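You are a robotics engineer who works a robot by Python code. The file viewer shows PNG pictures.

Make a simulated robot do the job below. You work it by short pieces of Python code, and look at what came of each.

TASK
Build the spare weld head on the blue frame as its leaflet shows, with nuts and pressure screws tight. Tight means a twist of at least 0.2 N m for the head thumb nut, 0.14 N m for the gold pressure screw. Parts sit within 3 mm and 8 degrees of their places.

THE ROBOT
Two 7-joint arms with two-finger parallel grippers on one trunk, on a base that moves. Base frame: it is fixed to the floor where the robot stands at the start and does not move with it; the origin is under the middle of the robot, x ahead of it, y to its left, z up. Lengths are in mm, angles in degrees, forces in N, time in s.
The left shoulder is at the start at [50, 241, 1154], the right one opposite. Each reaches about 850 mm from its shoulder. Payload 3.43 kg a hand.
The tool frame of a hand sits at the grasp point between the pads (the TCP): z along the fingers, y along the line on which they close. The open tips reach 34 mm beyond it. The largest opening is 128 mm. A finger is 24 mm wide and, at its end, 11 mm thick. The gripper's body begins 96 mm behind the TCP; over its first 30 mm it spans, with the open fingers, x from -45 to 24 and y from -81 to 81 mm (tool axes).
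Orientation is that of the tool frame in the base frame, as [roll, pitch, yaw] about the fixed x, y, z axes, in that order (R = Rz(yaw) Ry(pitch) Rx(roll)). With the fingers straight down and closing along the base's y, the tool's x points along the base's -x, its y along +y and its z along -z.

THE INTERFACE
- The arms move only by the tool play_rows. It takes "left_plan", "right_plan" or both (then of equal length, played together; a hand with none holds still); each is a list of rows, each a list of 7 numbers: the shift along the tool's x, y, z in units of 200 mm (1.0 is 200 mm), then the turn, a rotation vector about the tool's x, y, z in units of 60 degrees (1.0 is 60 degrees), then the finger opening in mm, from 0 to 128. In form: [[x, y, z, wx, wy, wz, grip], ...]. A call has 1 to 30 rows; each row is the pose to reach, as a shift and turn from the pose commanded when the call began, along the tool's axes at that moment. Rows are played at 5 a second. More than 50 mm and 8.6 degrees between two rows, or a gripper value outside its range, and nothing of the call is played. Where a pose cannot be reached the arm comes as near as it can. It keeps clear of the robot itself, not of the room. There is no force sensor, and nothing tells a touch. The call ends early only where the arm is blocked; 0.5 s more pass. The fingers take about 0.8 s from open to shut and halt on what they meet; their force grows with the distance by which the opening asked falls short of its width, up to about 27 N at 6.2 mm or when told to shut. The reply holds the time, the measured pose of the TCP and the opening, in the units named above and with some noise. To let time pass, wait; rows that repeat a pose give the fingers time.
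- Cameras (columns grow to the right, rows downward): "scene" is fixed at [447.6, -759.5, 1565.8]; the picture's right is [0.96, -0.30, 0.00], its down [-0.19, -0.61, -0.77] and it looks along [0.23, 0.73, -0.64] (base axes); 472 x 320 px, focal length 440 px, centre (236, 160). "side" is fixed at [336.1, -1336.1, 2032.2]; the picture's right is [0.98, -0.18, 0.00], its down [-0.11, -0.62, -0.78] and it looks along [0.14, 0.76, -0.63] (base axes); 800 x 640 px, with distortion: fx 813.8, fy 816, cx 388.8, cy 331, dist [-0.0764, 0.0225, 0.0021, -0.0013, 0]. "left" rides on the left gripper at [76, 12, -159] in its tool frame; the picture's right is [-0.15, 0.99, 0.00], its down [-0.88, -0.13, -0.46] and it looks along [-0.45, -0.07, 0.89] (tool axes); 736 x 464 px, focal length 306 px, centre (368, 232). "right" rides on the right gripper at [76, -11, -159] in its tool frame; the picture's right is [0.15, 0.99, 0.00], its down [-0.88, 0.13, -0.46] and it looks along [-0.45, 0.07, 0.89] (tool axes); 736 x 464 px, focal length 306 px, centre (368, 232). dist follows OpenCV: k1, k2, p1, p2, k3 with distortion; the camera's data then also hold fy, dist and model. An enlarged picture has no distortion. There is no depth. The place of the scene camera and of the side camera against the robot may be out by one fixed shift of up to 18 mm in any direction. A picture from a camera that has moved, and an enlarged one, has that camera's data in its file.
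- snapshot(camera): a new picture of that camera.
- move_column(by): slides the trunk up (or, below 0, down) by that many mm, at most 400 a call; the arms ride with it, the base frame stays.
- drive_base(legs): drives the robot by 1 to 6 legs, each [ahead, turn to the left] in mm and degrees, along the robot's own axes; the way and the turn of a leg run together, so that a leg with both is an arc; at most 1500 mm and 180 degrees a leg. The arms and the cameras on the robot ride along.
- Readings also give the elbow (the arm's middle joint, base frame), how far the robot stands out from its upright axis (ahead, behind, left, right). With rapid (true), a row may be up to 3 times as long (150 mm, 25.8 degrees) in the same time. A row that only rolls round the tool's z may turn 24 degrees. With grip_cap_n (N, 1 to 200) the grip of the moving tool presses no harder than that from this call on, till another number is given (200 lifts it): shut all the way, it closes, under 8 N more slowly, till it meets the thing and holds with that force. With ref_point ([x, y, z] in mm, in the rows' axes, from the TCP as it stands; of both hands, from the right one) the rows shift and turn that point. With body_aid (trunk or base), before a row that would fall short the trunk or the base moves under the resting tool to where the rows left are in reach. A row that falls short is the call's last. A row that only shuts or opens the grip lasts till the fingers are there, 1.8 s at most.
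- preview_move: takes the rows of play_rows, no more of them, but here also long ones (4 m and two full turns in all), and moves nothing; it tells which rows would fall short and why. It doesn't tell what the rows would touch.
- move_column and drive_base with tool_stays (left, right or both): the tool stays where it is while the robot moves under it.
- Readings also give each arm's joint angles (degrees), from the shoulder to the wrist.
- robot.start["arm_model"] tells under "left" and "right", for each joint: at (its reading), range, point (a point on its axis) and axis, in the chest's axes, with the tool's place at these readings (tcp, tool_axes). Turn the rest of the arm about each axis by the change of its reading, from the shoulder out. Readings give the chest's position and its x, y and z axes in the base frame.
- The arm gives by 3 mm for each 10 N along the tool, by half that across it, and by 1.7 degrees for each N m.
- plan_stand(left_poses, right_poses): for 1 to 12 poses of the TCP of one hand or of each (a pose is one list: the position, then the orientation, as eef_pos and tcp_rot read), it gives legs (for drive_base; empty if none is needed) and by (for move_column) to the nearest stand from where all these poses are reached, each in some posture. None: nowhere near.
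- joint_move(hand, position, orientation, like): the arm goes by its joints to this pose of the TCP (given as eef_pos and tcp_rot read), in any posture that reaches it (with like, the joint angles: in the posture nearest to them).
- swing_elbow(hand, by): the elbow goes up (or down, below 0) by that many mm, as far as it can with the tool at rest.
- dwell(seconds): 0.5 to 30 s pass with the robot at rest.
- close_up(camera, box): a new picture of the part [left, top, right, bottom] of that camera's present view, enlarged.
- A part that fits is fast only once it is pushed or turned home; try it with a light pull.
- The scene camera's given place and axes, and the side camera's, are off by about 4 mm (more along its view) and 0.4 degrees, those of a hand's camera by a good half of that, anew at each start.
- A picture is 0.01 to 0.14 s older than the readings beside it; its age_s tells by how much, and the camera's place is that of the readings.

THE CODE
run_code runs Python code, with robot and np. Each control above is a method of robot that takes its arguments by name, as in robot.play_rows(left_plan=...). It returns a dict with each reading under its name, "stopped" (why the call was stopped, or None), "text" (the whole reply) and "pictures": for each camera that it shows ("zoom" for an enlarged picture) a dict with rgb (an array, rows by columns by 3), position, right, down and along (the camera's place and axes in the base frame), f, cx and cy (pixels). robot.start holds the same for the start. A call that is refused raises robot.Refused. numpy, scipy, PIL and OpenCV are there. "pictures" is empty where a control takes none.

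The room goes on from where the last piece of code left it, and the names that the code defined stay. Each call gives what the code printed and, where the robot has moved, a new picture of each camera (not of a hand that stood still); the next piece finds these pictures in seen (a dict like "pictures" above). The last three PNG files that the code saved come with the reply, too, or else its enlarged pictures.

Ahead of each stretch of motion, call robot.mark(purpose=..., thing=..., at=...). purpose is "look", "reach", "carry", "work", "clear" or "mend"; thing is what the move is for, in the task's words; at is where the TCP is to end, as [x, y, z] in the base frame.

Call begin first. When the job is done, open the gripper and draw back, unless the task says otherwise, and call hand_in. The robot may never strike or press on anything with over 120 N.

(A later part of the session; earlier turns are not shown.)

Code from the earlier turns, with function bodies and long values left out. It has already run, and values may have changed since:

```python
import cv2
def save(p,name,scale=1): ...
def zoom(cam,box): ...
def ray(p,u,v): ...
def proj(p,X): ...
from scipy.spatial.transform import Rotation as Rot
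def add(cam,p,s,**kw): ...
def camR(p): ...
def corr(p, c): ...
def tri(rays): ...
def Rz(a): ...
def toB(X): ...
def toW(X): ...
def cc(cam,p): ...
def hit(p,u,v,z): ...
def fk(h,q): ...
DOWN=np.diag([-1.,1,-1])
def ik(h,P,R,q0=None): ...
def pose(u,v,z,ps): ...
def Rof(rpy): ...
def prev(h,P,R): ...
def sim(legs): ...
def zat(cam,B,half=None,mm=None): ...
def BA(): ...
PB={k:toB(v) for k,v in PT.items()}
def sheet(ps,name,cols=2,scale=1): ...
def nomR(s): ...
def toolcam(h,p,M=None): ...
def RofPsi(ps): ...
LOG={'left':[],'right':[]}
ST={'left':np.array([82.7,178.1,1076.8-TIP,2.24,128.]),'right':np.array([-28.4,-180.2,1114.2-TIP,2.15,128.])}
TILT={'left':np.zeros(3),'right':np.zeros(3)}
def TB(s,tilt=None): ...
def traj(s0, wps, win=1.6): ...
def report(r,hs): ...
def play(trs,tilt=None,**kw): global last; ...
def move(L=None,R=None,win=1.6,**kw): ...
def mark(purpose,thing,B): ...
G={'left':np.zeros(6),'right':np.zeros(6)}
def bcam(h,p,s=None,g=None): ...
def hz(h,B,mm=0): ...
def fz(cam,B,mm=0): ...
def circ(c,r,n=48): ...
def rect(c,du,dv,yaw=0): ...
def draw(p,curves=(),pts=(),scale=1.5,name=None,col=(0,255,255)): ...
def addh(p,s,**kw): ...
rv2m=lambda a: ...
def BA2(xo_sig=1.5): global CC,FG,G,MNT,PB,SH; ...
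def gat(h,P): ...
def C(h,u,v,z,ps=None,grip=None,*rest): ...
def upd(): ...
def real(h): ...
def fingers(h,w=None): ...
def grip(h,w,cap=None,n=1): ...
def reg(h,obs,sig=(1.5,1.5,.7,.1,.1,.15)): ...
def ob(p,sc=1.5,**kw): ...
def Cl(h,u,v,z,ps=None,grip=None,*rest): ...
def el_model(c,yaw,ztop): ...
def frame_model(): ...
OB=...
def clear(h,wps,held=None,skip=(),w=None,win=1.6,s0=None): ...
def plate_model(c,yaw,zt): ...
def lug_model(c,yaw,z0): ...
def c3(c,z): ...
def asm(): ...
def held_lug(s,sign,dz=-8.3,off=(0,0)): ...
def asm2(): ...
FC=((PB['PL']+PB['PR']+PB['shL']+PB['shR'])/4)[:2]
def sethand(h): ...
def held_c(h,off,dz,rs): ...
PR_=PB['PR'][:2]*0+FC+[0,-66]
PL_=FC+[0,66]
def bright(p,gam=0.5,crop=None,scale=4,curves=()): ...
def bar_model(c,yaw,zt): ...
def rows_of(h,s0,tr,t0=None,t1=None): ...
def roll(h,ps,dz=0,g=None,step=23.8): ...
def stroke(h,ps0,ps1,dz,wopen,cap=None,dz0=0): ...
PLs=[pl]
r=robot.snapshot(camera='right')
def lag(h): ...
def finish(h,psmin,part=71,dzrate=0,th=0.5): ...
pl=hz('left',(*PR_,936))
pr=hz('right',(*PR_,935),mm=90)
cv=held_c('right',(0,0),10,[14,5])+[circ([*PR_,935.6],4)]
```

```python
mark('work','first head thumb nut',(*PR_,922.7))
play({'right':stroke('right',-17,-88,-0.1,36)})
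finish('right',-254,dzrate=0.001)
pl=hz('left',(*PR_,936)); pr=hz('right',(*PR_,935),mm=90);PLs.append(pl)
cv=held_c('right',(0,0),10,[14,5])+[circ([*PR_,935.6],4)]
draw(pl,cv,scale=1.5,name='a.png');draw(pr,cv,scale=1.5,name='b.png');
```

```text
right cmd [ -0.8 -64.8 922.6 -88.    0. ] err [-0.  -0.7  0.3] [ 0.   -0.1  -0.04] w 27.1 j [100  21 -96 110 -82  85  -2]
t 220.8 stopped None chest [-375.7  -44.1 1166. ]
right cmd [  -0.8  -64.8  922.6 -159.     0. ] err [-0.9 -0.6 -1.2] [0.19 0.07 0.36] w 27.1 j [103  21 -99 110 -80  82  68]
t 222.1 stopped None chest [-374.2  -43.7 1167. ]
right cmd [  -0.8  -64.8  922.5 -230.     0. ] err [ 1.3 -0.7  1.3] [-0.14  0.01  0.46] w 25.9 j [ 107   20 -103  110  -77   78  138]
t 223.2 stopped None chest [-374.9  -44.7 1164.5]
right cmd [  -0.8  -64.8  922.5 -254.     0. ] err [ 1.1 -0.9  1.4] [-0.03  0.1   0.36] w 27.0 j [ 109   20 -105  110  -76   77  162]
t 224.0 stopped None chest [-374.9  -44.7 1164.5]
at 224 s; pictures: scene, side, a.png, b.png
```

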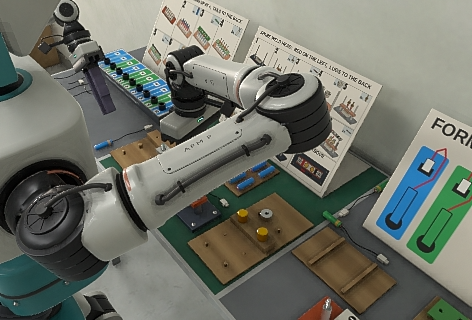

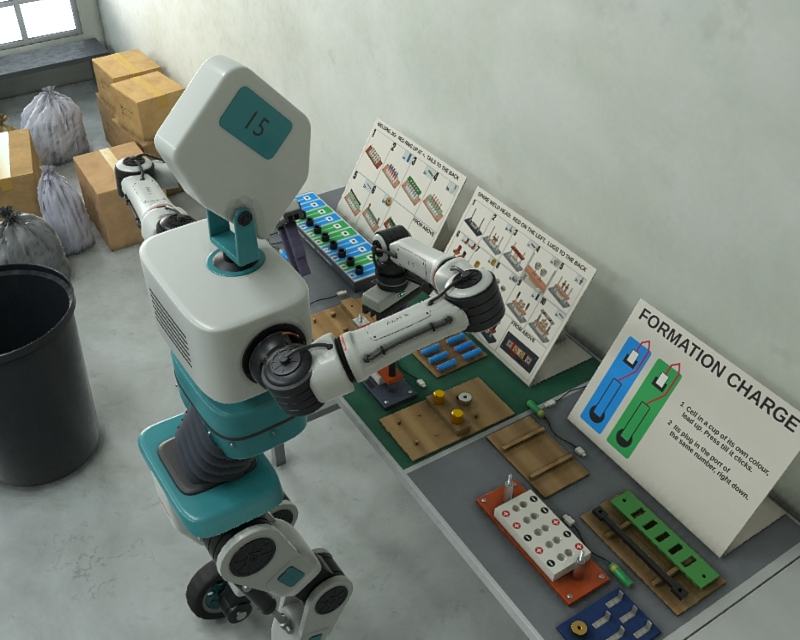

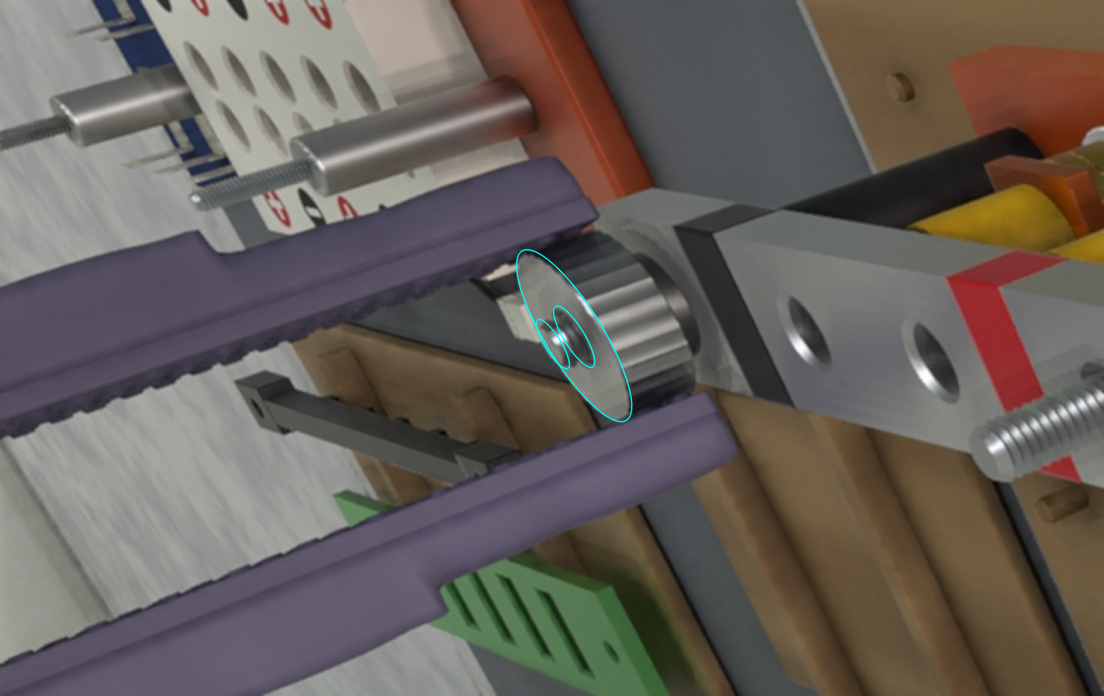

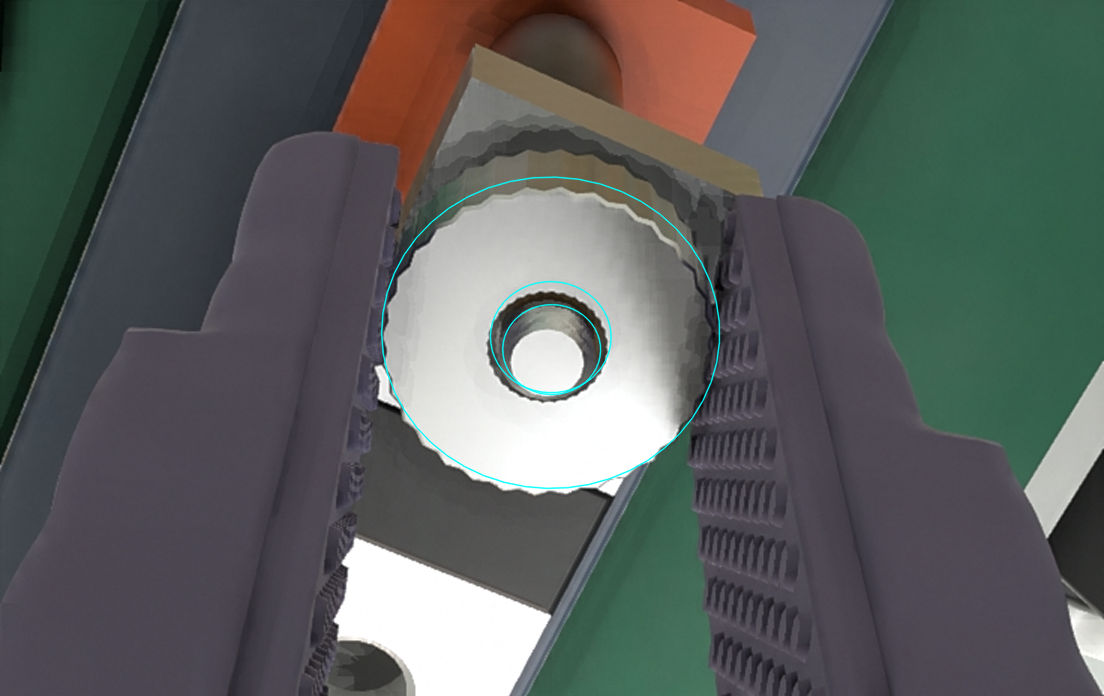

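```python
def shots(h,n=3): return np.mean([robot.snapshot(camera=h)['pictures'][h]['rgb'].astype(np.float32) for _ in range(n)],0)
def yawdiff(h,A,B,zb=800):
    "pose change of the hand from picture A to B, by tracking bench features"
    p=bcam(h,dict(f=305.8,cx=368,cy=232))
    a=cv2.cvtColor(A.astype('uint8'),cv2.COLOR_RGB2GRAY);b=cv2.cvtColor(B.astype('uint8'),cv2.COLOR_RGB2GRAY)
    m=np.zeros_like(a);m[:285]=255;cv2.fillPoly(m,[np.array([[295,160],[440,160],[500,330],[235,330]])],0)
    k=cv2.goodFeaturesToTrack(a,500,0.02,5,mask=m)
    k2,st,er=cv2.calcOpticalFlowPyrLK(a,b,k,None,winSize=(15,15),maxLevel=2)
    k=k[st[:,0]==1,0]+.5;k2=k2[st[:,0]==1,0]+.5
    X=np.array([hit(p,u,v,zb) for u,v in k]);ok=(X[:,0]>-75)&(X[:,0]<190)&(np.abs(X[:,1])<420)&~((np.abs(X[:,0])<60)&(np.abs(X[:,1])<130))
    X=X[ok];k2=k2[ok];c=real(h)[:3]
    from scipy.optimize import least_squares
    def res(x): return (proj(p,(X-c-x[:3])@Rot.from_rotvec(np.radians(x[3:])).as_matrix()+c)-k2).ravel()
    s=least_squares(res,np.zeros(6),loss='soft_l1',f_scale=0.1)
    print('n',len(X),'shift',s.x[:3].round(2),'rot',s.x[3:].round(3),'rms',np.median(np.abs(s.fun)).round(3));return s.x
A=shots('right')
mark('clear','first head thumb nut',(*PR_,922.7))
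grip('right',38)
B_=shots('right');x=yawdiff('right',A,B_);print('torque',-x[5]/1.7)
```

```text
right cmd [  -0.8  -64.8  922.5 -254.    38. ] err [ 1.1 -0.8  1.5] [-0.03  0.1   0.36] w 38.2 j [ 109   20 -105  110  -76   77  162]
t 224.7 stopped None chest [-374.7  -44.7 1164.5]
n 116 shift [0.07 0.04 0.03] rot [ 0.03 -0.01 -0.2 ] rms 0.097
torque 0.11762668322739432
at 225 s; pictures: scene, right, side
```

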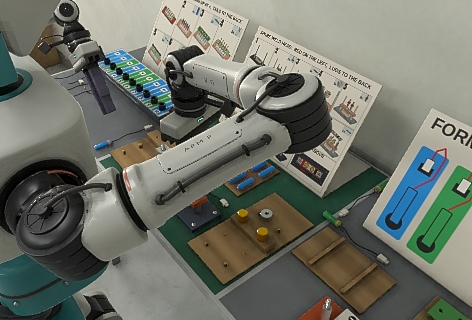

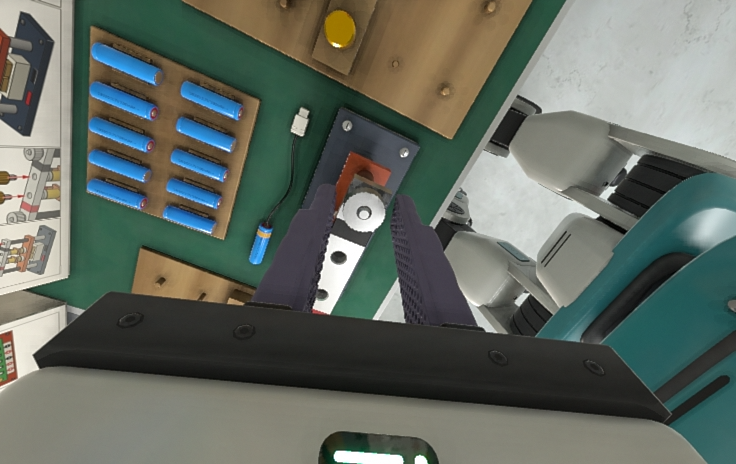

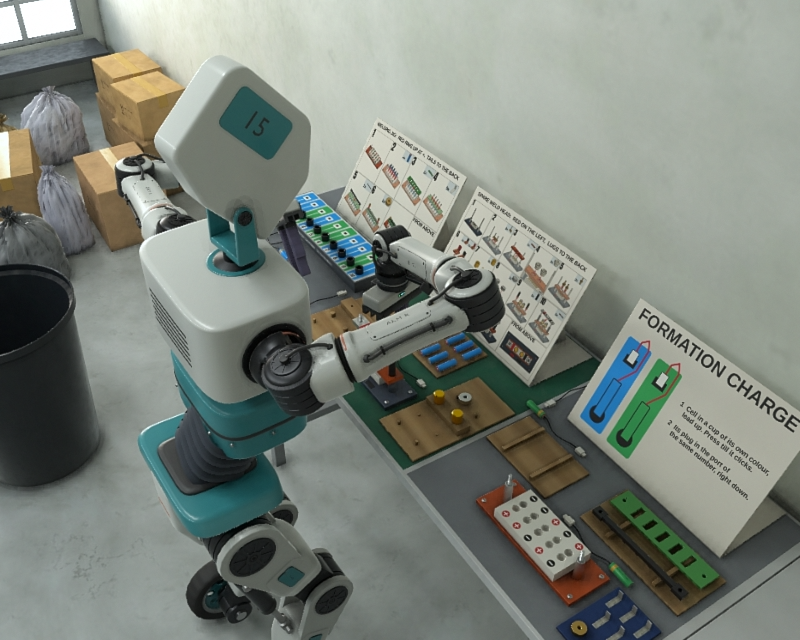

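```python
print({k:np.round(v,1).tolist() for k,v in OB.items()})
OB['nutR']=(*PR_,14,932.7)
nb=PB['nutB'];print(nb)
wp=[Cl('right',*PR_,944,-240,38,12),C('right',70,-130,935,-140,38,30),C('right',nb[0],nb[1],865,-72,38,30),C('right',nb[0],nb[1],832,-66,38,18)]
clear('right',wp)
tr=traj(ST['right'],wp)
for i in range(0,len(tr),30):
    pass
pv=robot.preview_move(right_plan=rows_of('right',ST['right'],tr,TILT['right'],TILT['right'])[:30]);print(pv['text'])
```

```text
{'postL': [-1.9, 67.5, 4.0, 936.0], 'postR': [-1.9, -64.5, 4.0, 936.0], 'shL': [-1.9, 67.4, 9.0, 848.3], 'shR': [-1.9, -64.6, 9.0, 848.3], 'pg1': [14.7, 173.5, 6.0, 817.4], 'pg2': [17.3, 240.8, 6.0, 817.2], 'pg3': [162.0, 167.3, 3.5, 817.9], 'nutB': [116.9, -173.0, 14.0, 820.8], 'scA': [59.5, -155.7, 11.5, 845.8], 'scB': [58.4, -223.5, 11.5, 846.1], 'pg5': [-40.1, -154.6, 3.5, 815.5], 'pg7': [109.1, -224.1, 3.5, 815.8], 'pg8': [109.5, -155.7, 3.5, 815.7], 'bar0': [-1.9, -68.5, 14.5, 919.0], 'bar1': [-1.9, -54.5, 14.5, 919.0], 'bar2': [-1.9, -40.5, 14.5, 919.0], 'bar3': [-1.9, -26.5, 14.5, 919.0], 'bar4': [-1.9, -12.5, 14.5, 919.0], 'bar5': [-1.9, 1.5, 14.5, 919.0], 'bar6': [-1.9, 15.5, 14.5, 919.0], 'bar7': [-1.9, 29.5, 14.5, 919.0], 'bar8': [-1.9, 43.5, 14.5, 919.0], 'bar9': [-1.9, 57.5, 14.5, 919.0], 'bar10': [-1.9, 71.5, 14.5, 919.0]}
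[ 117.11 -172.71  820.85]
rows 26 near {'postR': 13.7, 'nutB': 11.2, 'bar0': 3.6, 'bar1': 3.6, 'bar2': 3.6, 'bar3': 9.3, 'nutR': 4.8}
every row is in reach
at 225 s; pictures: scene, side
```

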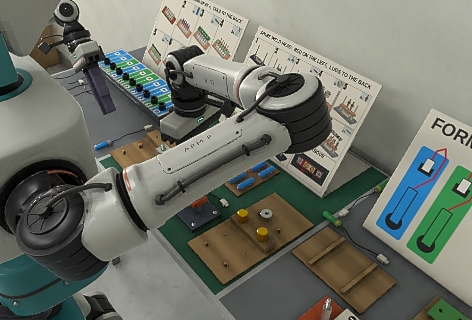

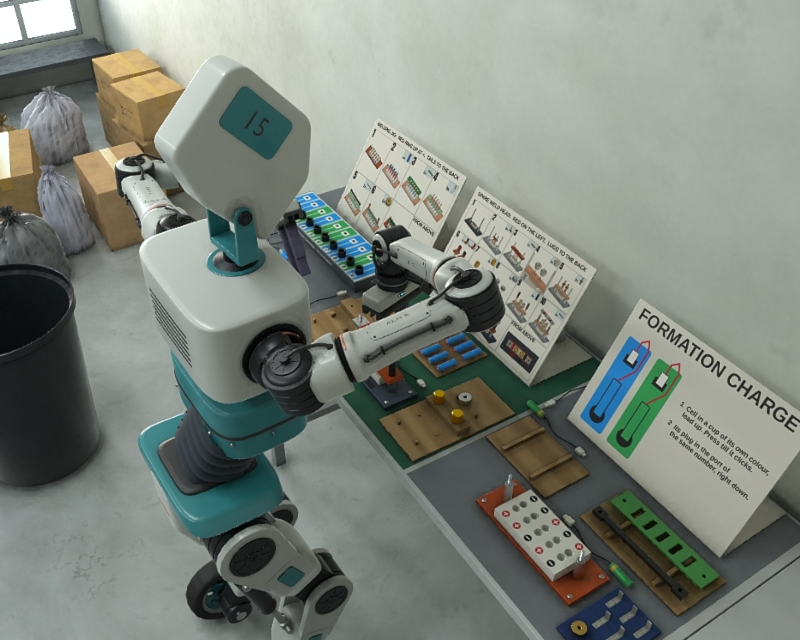

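```python
mark('reach','second head thumb nut',(nb[0],nb[1],832))
move(R=wp);sethand('right')
pr=hz('right',(nb[0],nb[1],822),mm=110)
draw(pr,[circ(nb,14),circ(nb,5)],scale=1.5,name='b.png');print(G['right'],real('right'))
```

```text
right cmd [ 118.4 -173.4  831.9  -66.    38. ] err [-0.8  1.1  1.4] [-0.    0.   -0.07] w 38.2 j [  90   33 -101   92  -91   79  -52]
t 230.3 stopped None chest [-374.8  -44.3 1165.6]
[-1.28  0.65  0.12  0.01 -0.01 -0.02] [ 117.11 -172.71  832.    -66.  ]
at 230 s; pictures: scene, right, side, b.png
```

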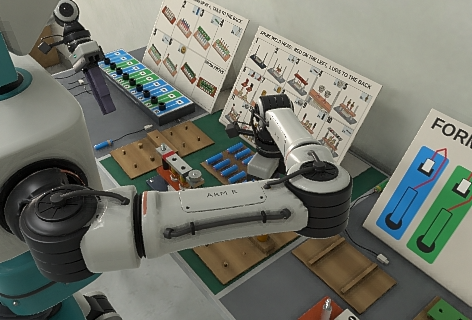

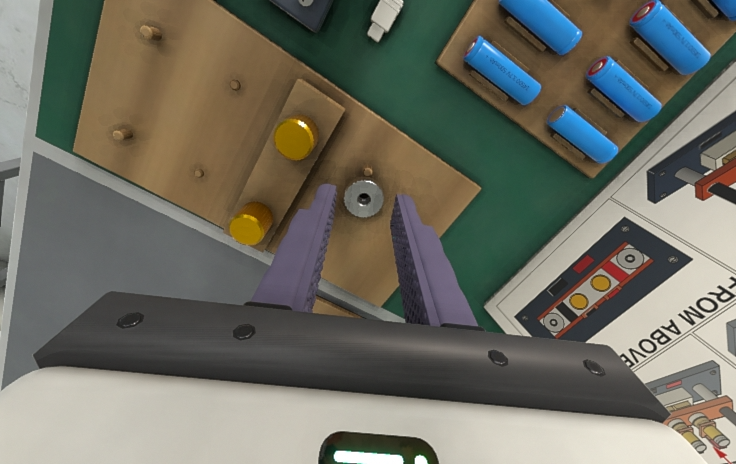

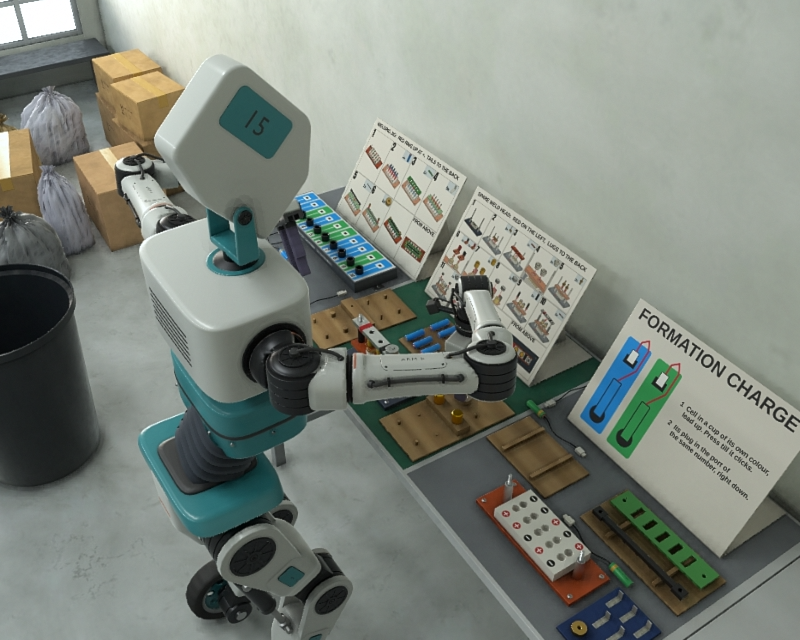

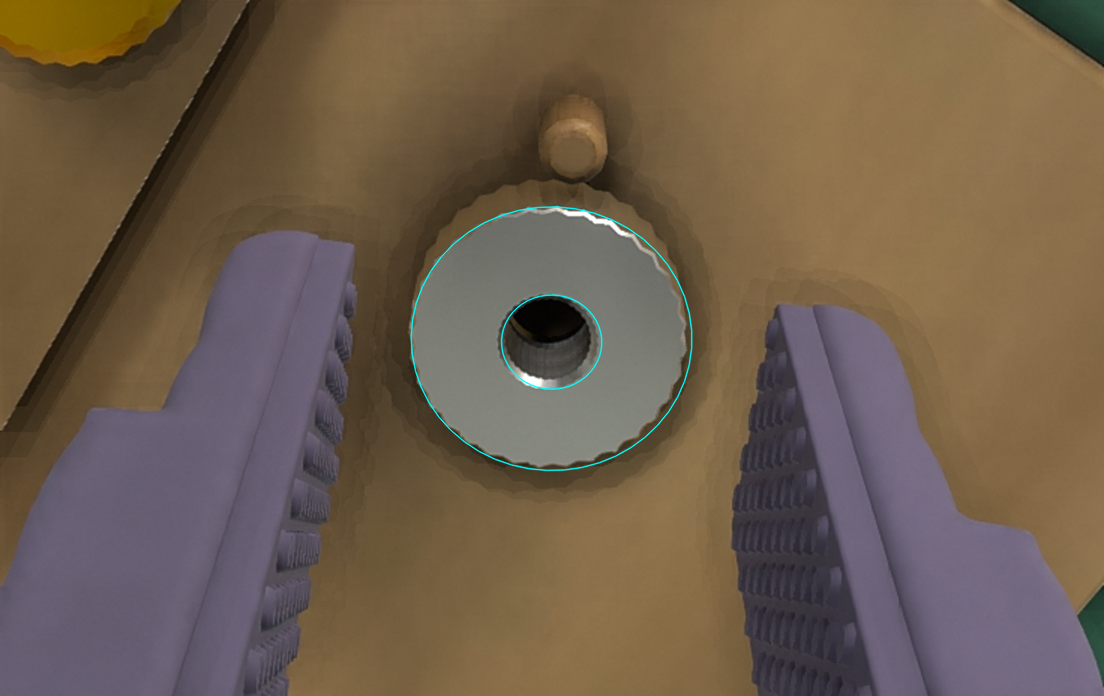

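```python
c=hit(pr,548/1.5,338.5/1.5,nb[2]);print(c-nb)
mark('reach','second head thumb nut',(c[0],c[1],811.5))
move(R=[Cl('right',c[0],c[1],811.5,None,38,9)],win=1.2)
grip('right',0,26)
pr=hz('right',(nb[0],nb[1],821),mm=90)
draw(pr,held_c('right',(0,0),9.4,[14,5]),scale=1.5,name='b.png');
```

```text
[-0.54  0.17  0.  ]
right cmd [ 117.8 -173.2  811.4  -66.    38. ] err [-1.   1.2 -0.7] [-0.09 -0.04 -0.07] w 38.2 j [  88   32 -102   91  -92   77  -52]
t 231.5 stopped None chest [-374.8  -44.3 1165.6]
right cmd [ 117.8 -173.2  811.4  -66.     0. ] err [-1.   1.4 -0.6] [-0.09 -0.04 -0.07] w 26.4 j [  88   32 -102   91  -92   77  -52]
t 232.3 stopped None chest [-374.8  -44.2 1165.6]
at 232 s; pictures: scene, right, side, b.png
```

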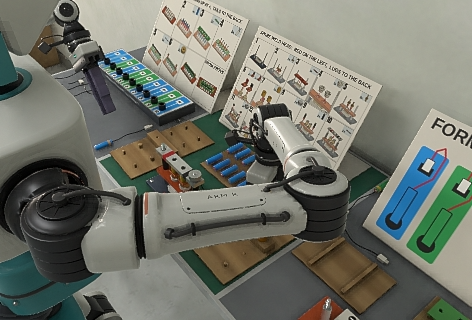

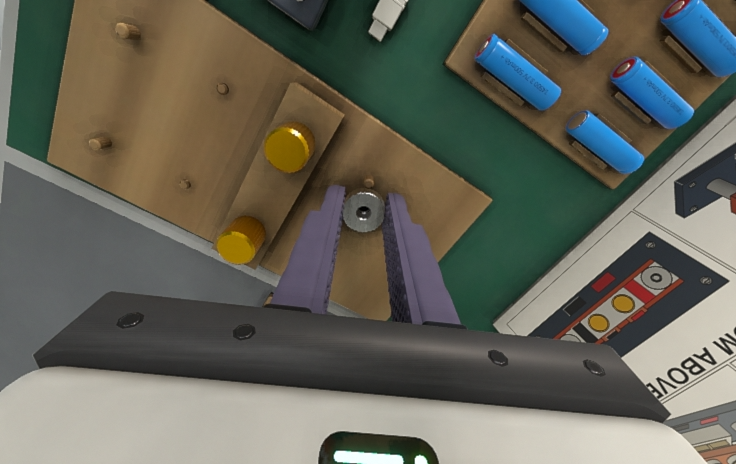

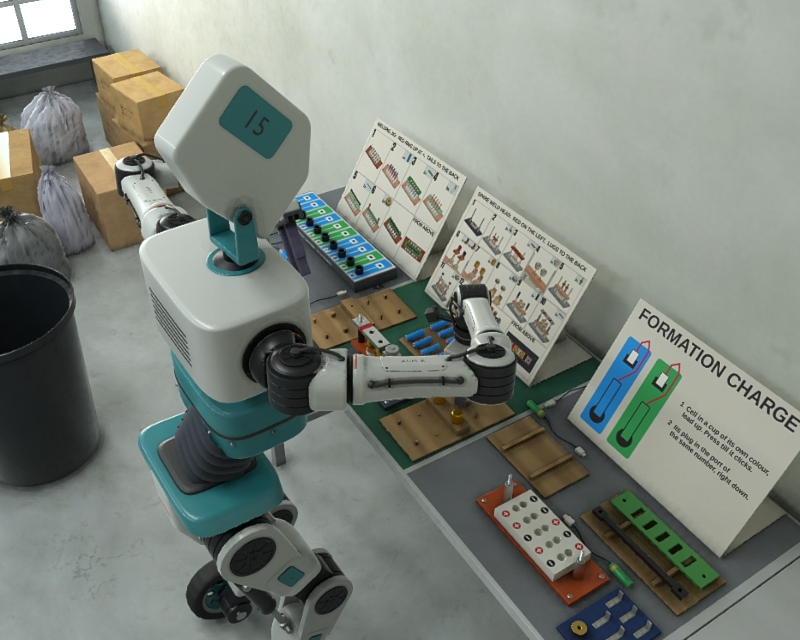

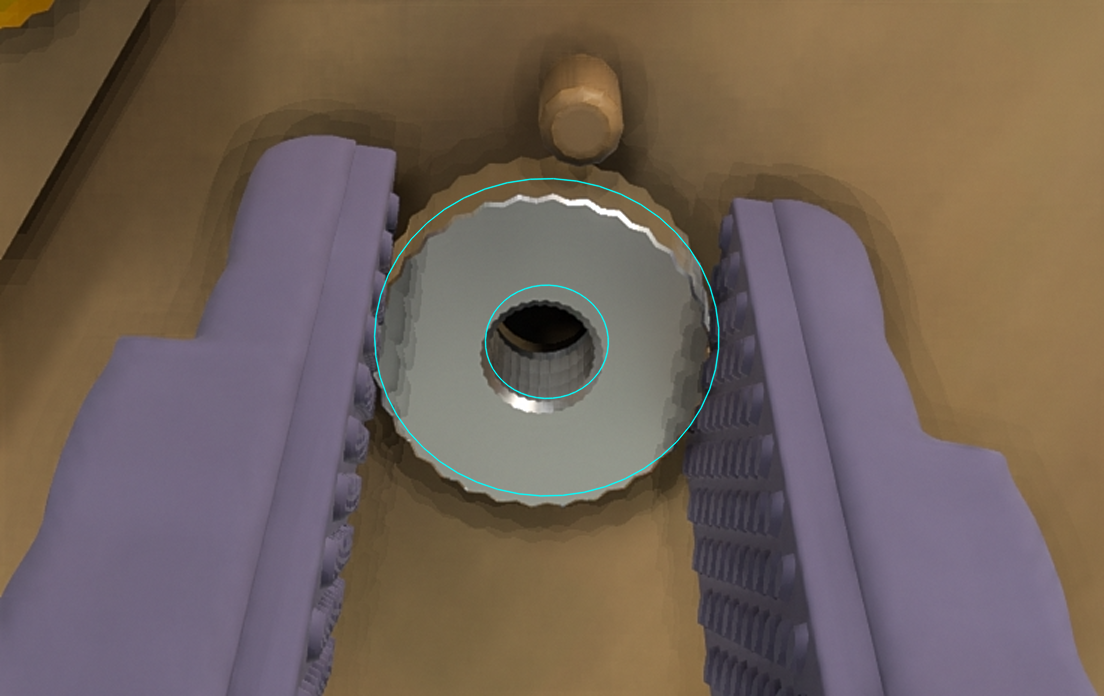

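```python
OB.pop('nutB',None)
off=np.array([-0.8,0])
def ctr(ps,off): return (Rz(ps)@DOWN)[:2,:2]@np.array(off)
tg=PL_-ctr(-50,off)
wp=[Cl('right',c[0],c[1],835,None,0,14),C('right',90,-110,925,-60,0,38),C('right',25,35,962,-52,0,38),C('right',*tg,957,-50,0,20),C('right',*tg,946.5,-50,0,8)]
clear('right',wp,held=(14,5),w=27)
```

```text
rows 15 near {'postL': 5.5, 'scA': 11.8, 'pg8': 0.6}
at 232 s; pictures: none, as the robot has not moved
```

```python
mark('carry','second head thumb nut',(*tg,946.5))
move(R=wp);sethand('right')
pl=hz('left',(*PL_,938)); pr=hz('right',(*PL_,938),mm=110)
cv=held_c('right',off,9.6,[14,5])+held_c('right',off,-4.4,[9])+[circ([*PL_,935.6],4)]
draw(pl,cv,scale=1.5,name='a.png');draw(pr,cv+bar_model(FC,0,918.8),scale=1.5,name='b.png');
```

```text
right cmd [ -1.2  67.4 946.4 -50.    0. ] err [0.1 0.1 1.4] [ 0.35 -0.1   0.13] w 26.4 j [100  -3 -92  86 -80  88 -39]
t 235.7 stopped None chest [-374.8  -44.2 1165.8]
at 236 s; pictures: scene, right, side, a.png, b.png
```

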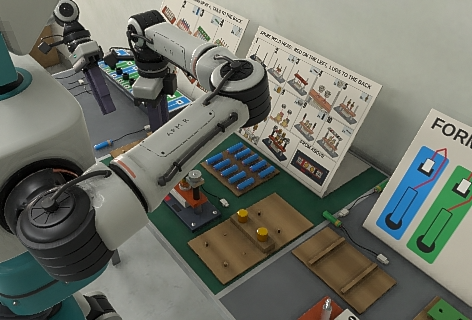

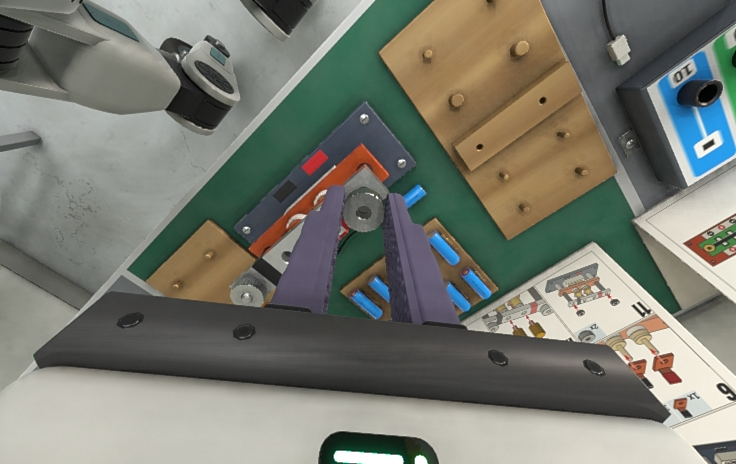

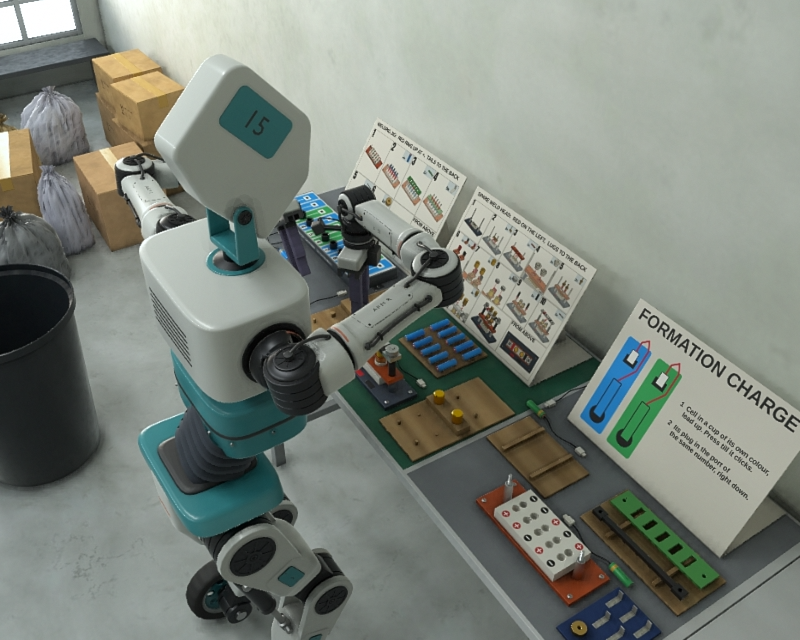

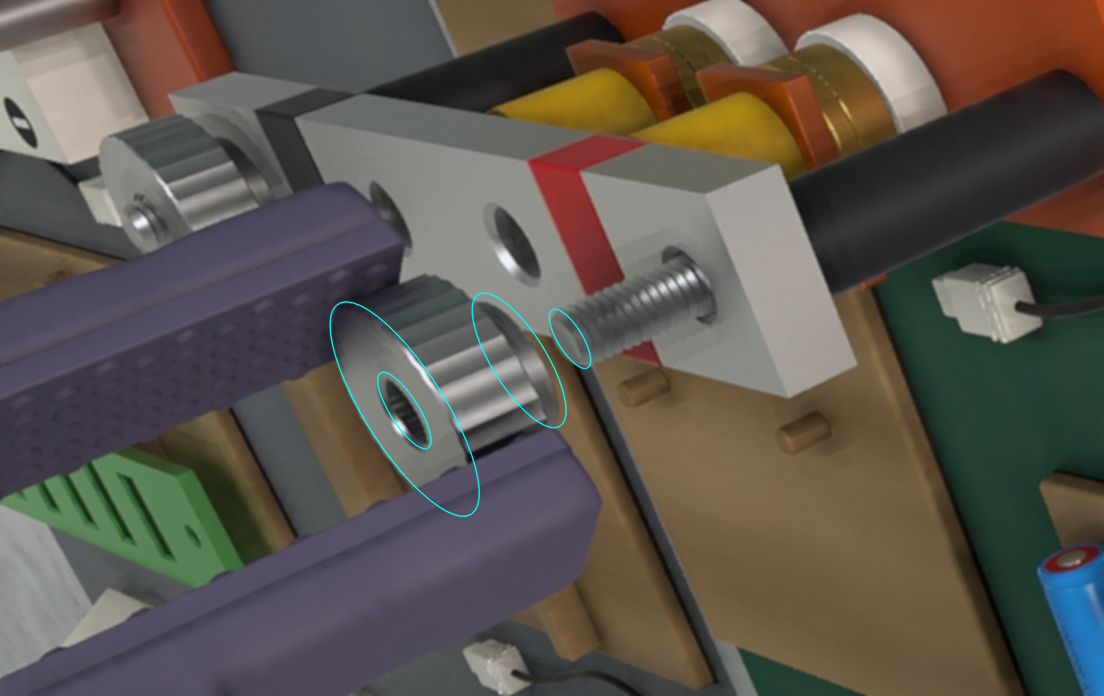

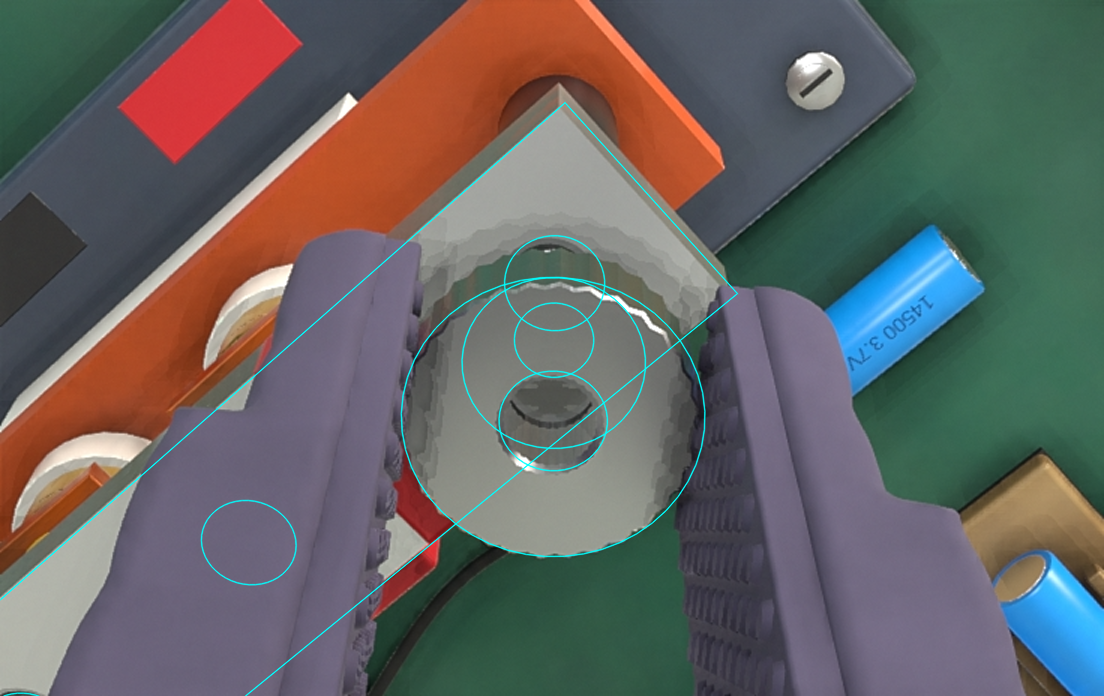

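```python
d=hit(pr,559/1.5,106/1.5,918.8)-hit(pr,565/1.5,103/1.5,918.8);print(d)
tg=PL_+0.6*d[:2]-ctr(-50,off)
mark('carry','second head thumb nut',(*tg,926.8))
move(R=[Cl('right',*tg,941,None,None,5),Cl('right',*tg,926.8,None,None,4)],win=1.0)
pl=hz('left',(*PL_,938)); pr=hz('right',(*PL_,935),mm=90)
cv=held_c('right',off,9.6,[14,5])+[circ([*PL_,935.6],4)]
draw(pl,cv,scale=1.5,name='a.png');draw(pr,cv+bar_model(FC,0,918.8),scale=1.5,name='b.png');
```

```text
[-0.18 -0.67  0.  ]
right cmd [ -1.3  67.  926.7 -50.    0. ] err [-0.4  0.1  0.9] [0.51 0.17 0.13] w 26.1 j [100  -3 -94  86 -80  86 -39]
t 237.2 stopped None chest [-375.8  -44.5 1163.6]
at 237 s; pictures: scene, right, side, a.png, b.png
```

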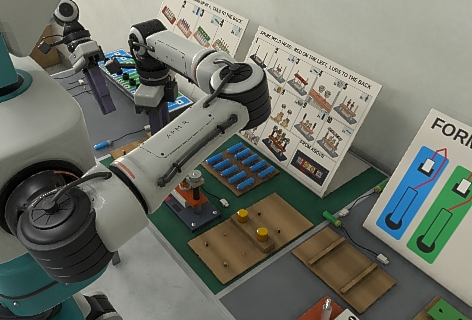

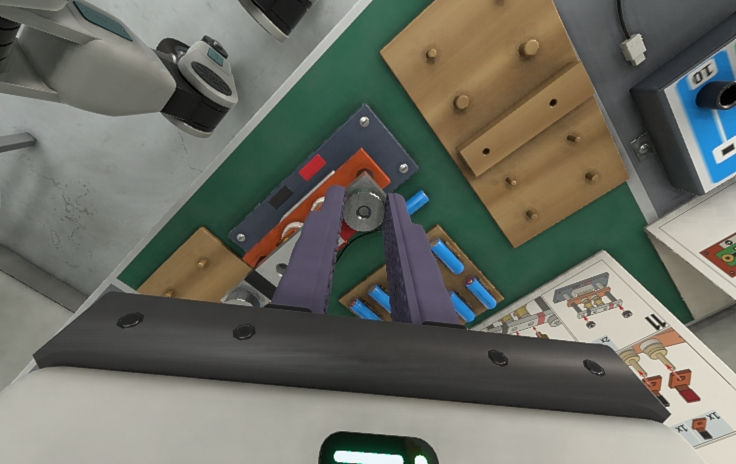

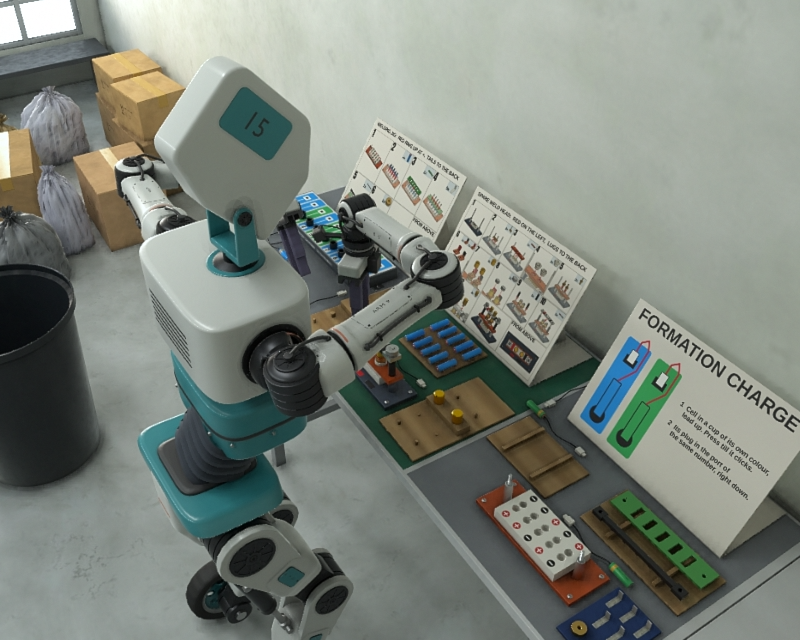

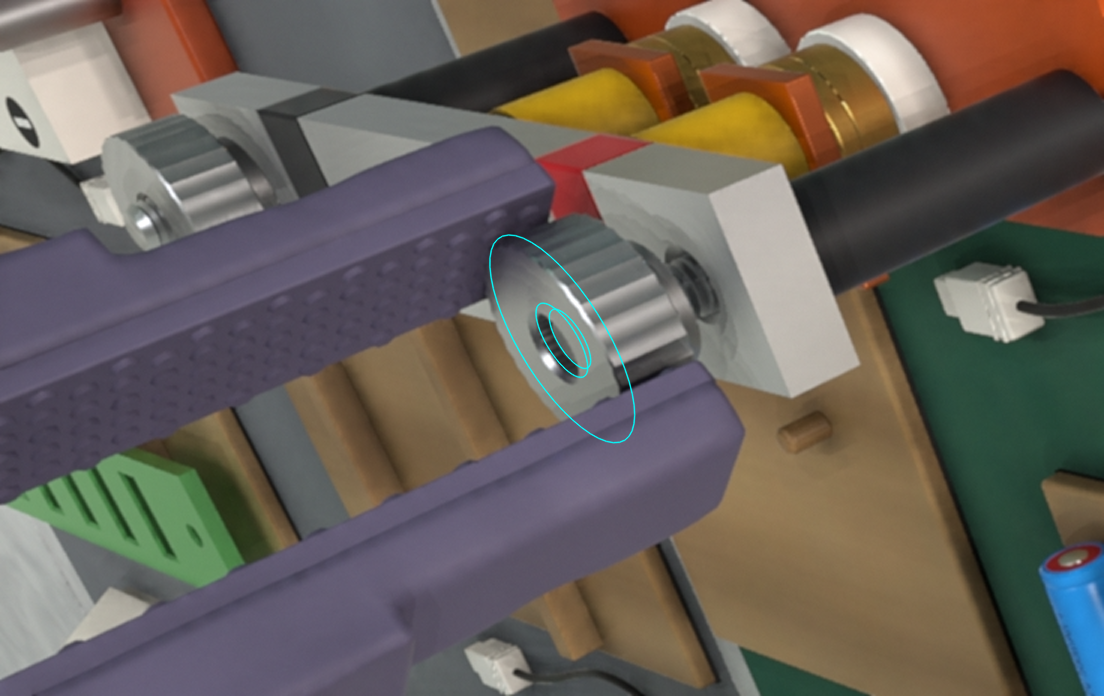

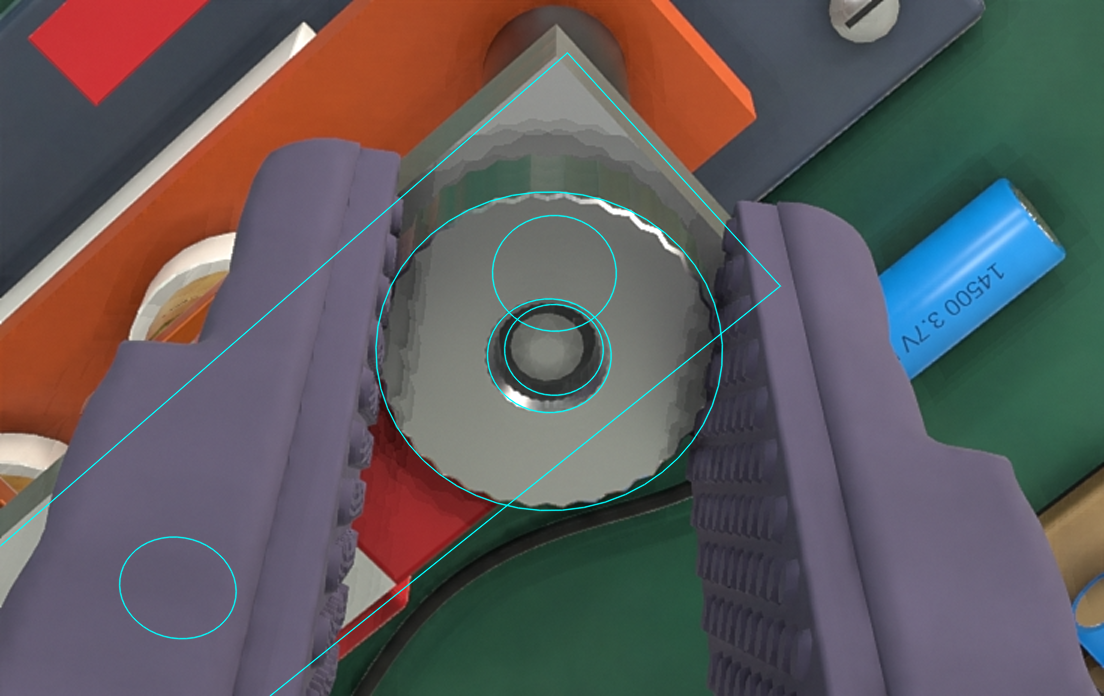

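```python
cen=ST['right'][:2]+ctr(ST['right'][3],off)
tr=roll('right',-254,-0.8)
for r_ in tr: r_[:2]=cen-ctr(r_[3],off)
mark('work','second head thumb nut',(*PL_,926))
play({'right':tr})
PL2=[hz('left',(*PL_,938))]
tr=stroke('right',72,-254,-1.1,36)
f=np.clip(np.arange(len(tr))/8,0,1)[:,None];tr[:,:2]=tr[:,:2]*(1-f)+cen*f
mark('work','second head thumb nut',(*PL_,924.9))
play({'right':tr},grip_cap_n=200)
pl=hz('left',(*PL_,938)); pr=hz('right',(*PL_,935),mm=90);PL2.append(pl)
cv=[circ([*PL_,935.6],4),circ([*PL_,935.4],14)]
draw(PL2[0],cv,scale=1.5,name='c.png');draw(pl,cv,scale=1.5,name='a.png');draw(pr,held_c('right',(0,0),10,[14,5]),scale=1.5,name='b.png');
```

```text
right cmd [  -0.6   65.6  925.9 -254.     0. ] err [0.3 2.5 1.8] [ 0.54 -0.06 -0.25] w 26.2 j [ 113   -6 -108   87  -65   72  162]
t 239.7 stopped None chest [-374.8  -45.  1164.3]
right cmd [  -0.8   66.4  924.8 -254.     0. ] err [0.  1.4 0.7] [-0.    0.   -0.44] w 25.8 j [ 112   -6 -107   86  -66   73  162]
t 247.2 stopped None chest [-375.9  -44.4 1165. ]
at 247 s; pictures: scene, right, side, c.png, a.png, b.png
```

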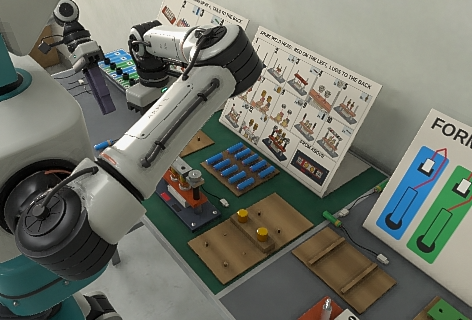

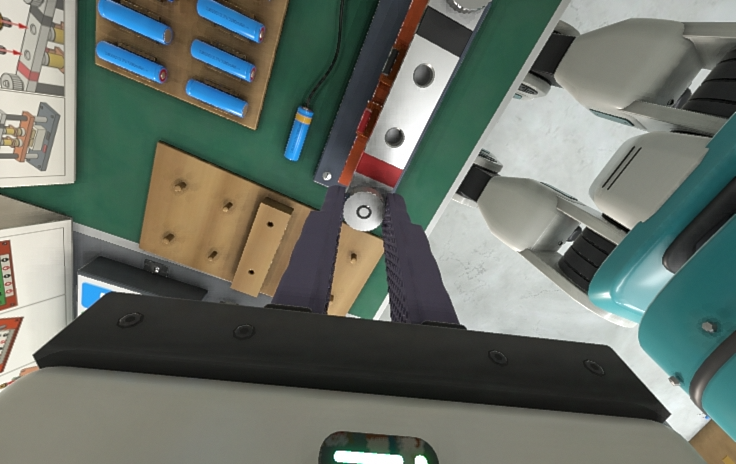

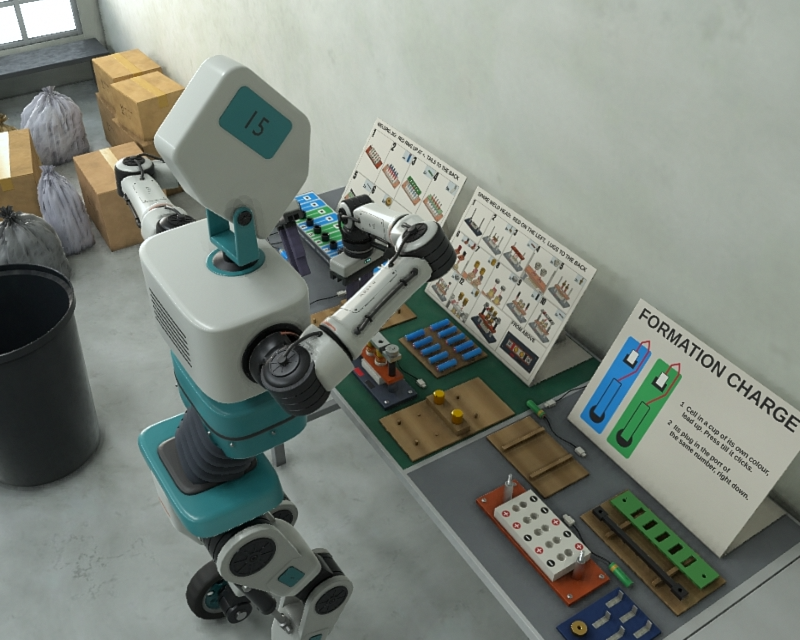

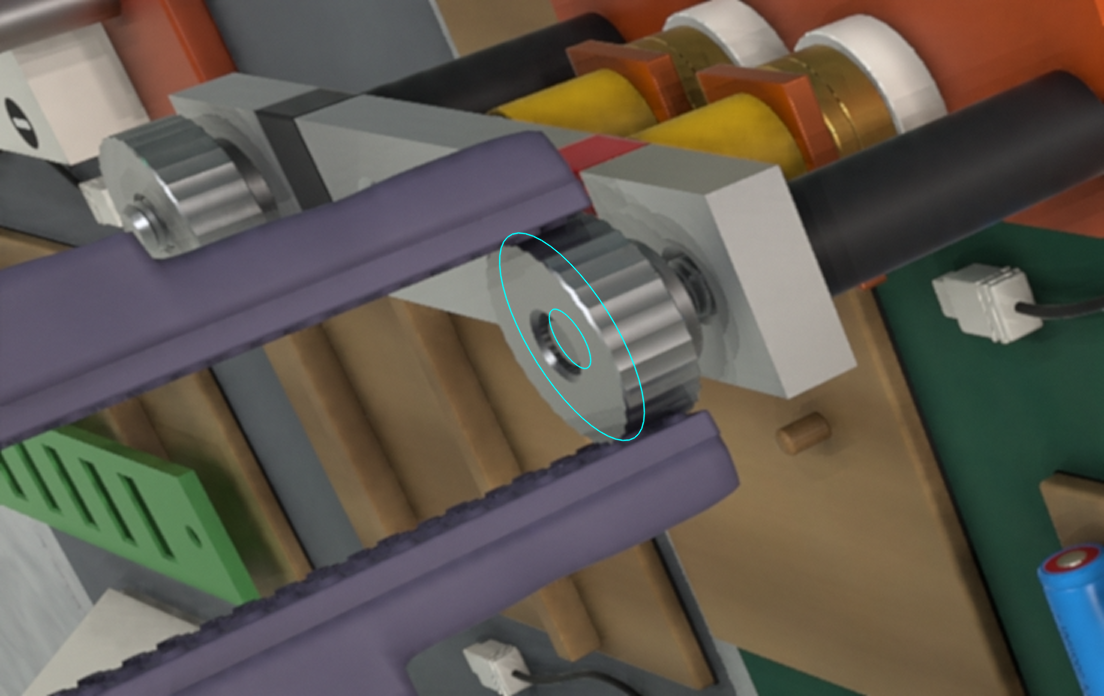

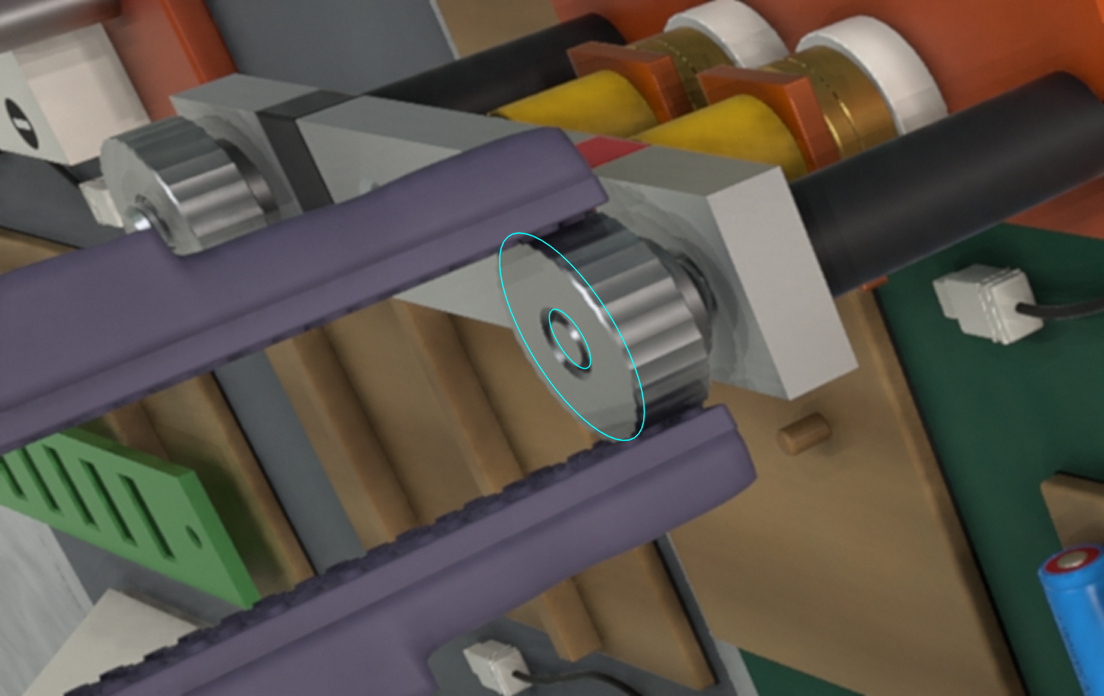

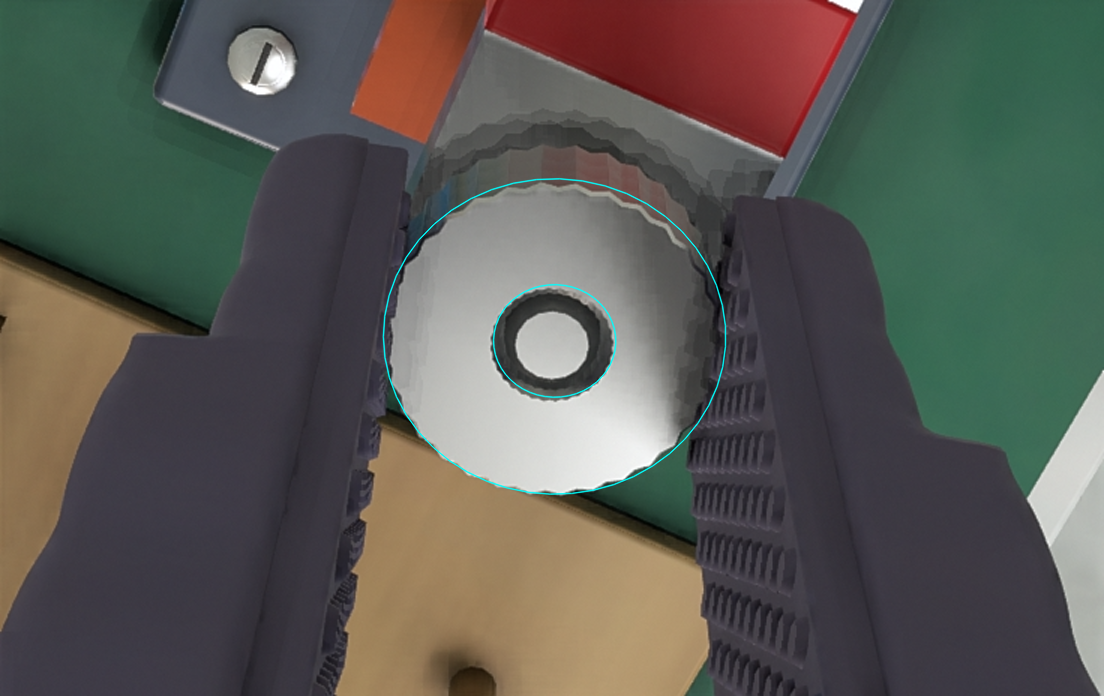

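```python
REF=[shots('right')]
for k in range(2):
    mark('work','second head thumb nut',(*PL_,ST['right'][2]-1))
    play({'right':stroke('right',72,-254,-1.0,36)})
    REF.append(shots('right'));PL2.append(hz('left',(*PL_,938)))
    yawdiff('right',REF[0],REF[-1])
pl=PL2[-1]; pr=hz('right',(*PL_,935),mm=90)
cv=[circ([*PL_,935.6],4),circ([*PL_,933.3],14)]
draw(pl,cv,scale=1.5,name='a.png');draw(pr,held_c('right',(0,0),10,[14,5]),scale=1.5,name='b.png');
```

```text
right cmd [  -0.8   66.4  923.8 -254.     0. ] err [ 0.7 -1.2  0.7] [-0.04 -0.22 -0.24] w 25.8 j [ 111   -5 -106   87  -67   74  162]
t 254.6 stopped None chest [-374.9  -44.1 1163.8]
n 49 shift [ 0.21 -1.45 -1.47] rot [-0.06 -0.28  0.29] rms 0.09
right cmd [  -0.8   66.4  922.8 -254.     0. ] err [ 0.7  0.1 -1. ] [ 0.1   0.03 -0.34] w 25.8 j [ 110   -5 -106   87  -68   74  163]
t 262.3 stopped None chest [-374.6  -44.6 1164.5]
n 49 shift [-0.19 -0.62 -3.14] rot [ 0.05 -0.27  0.14] rms 0.098
at 262 s; pictures: scene, right, side, a.png, b.png
```

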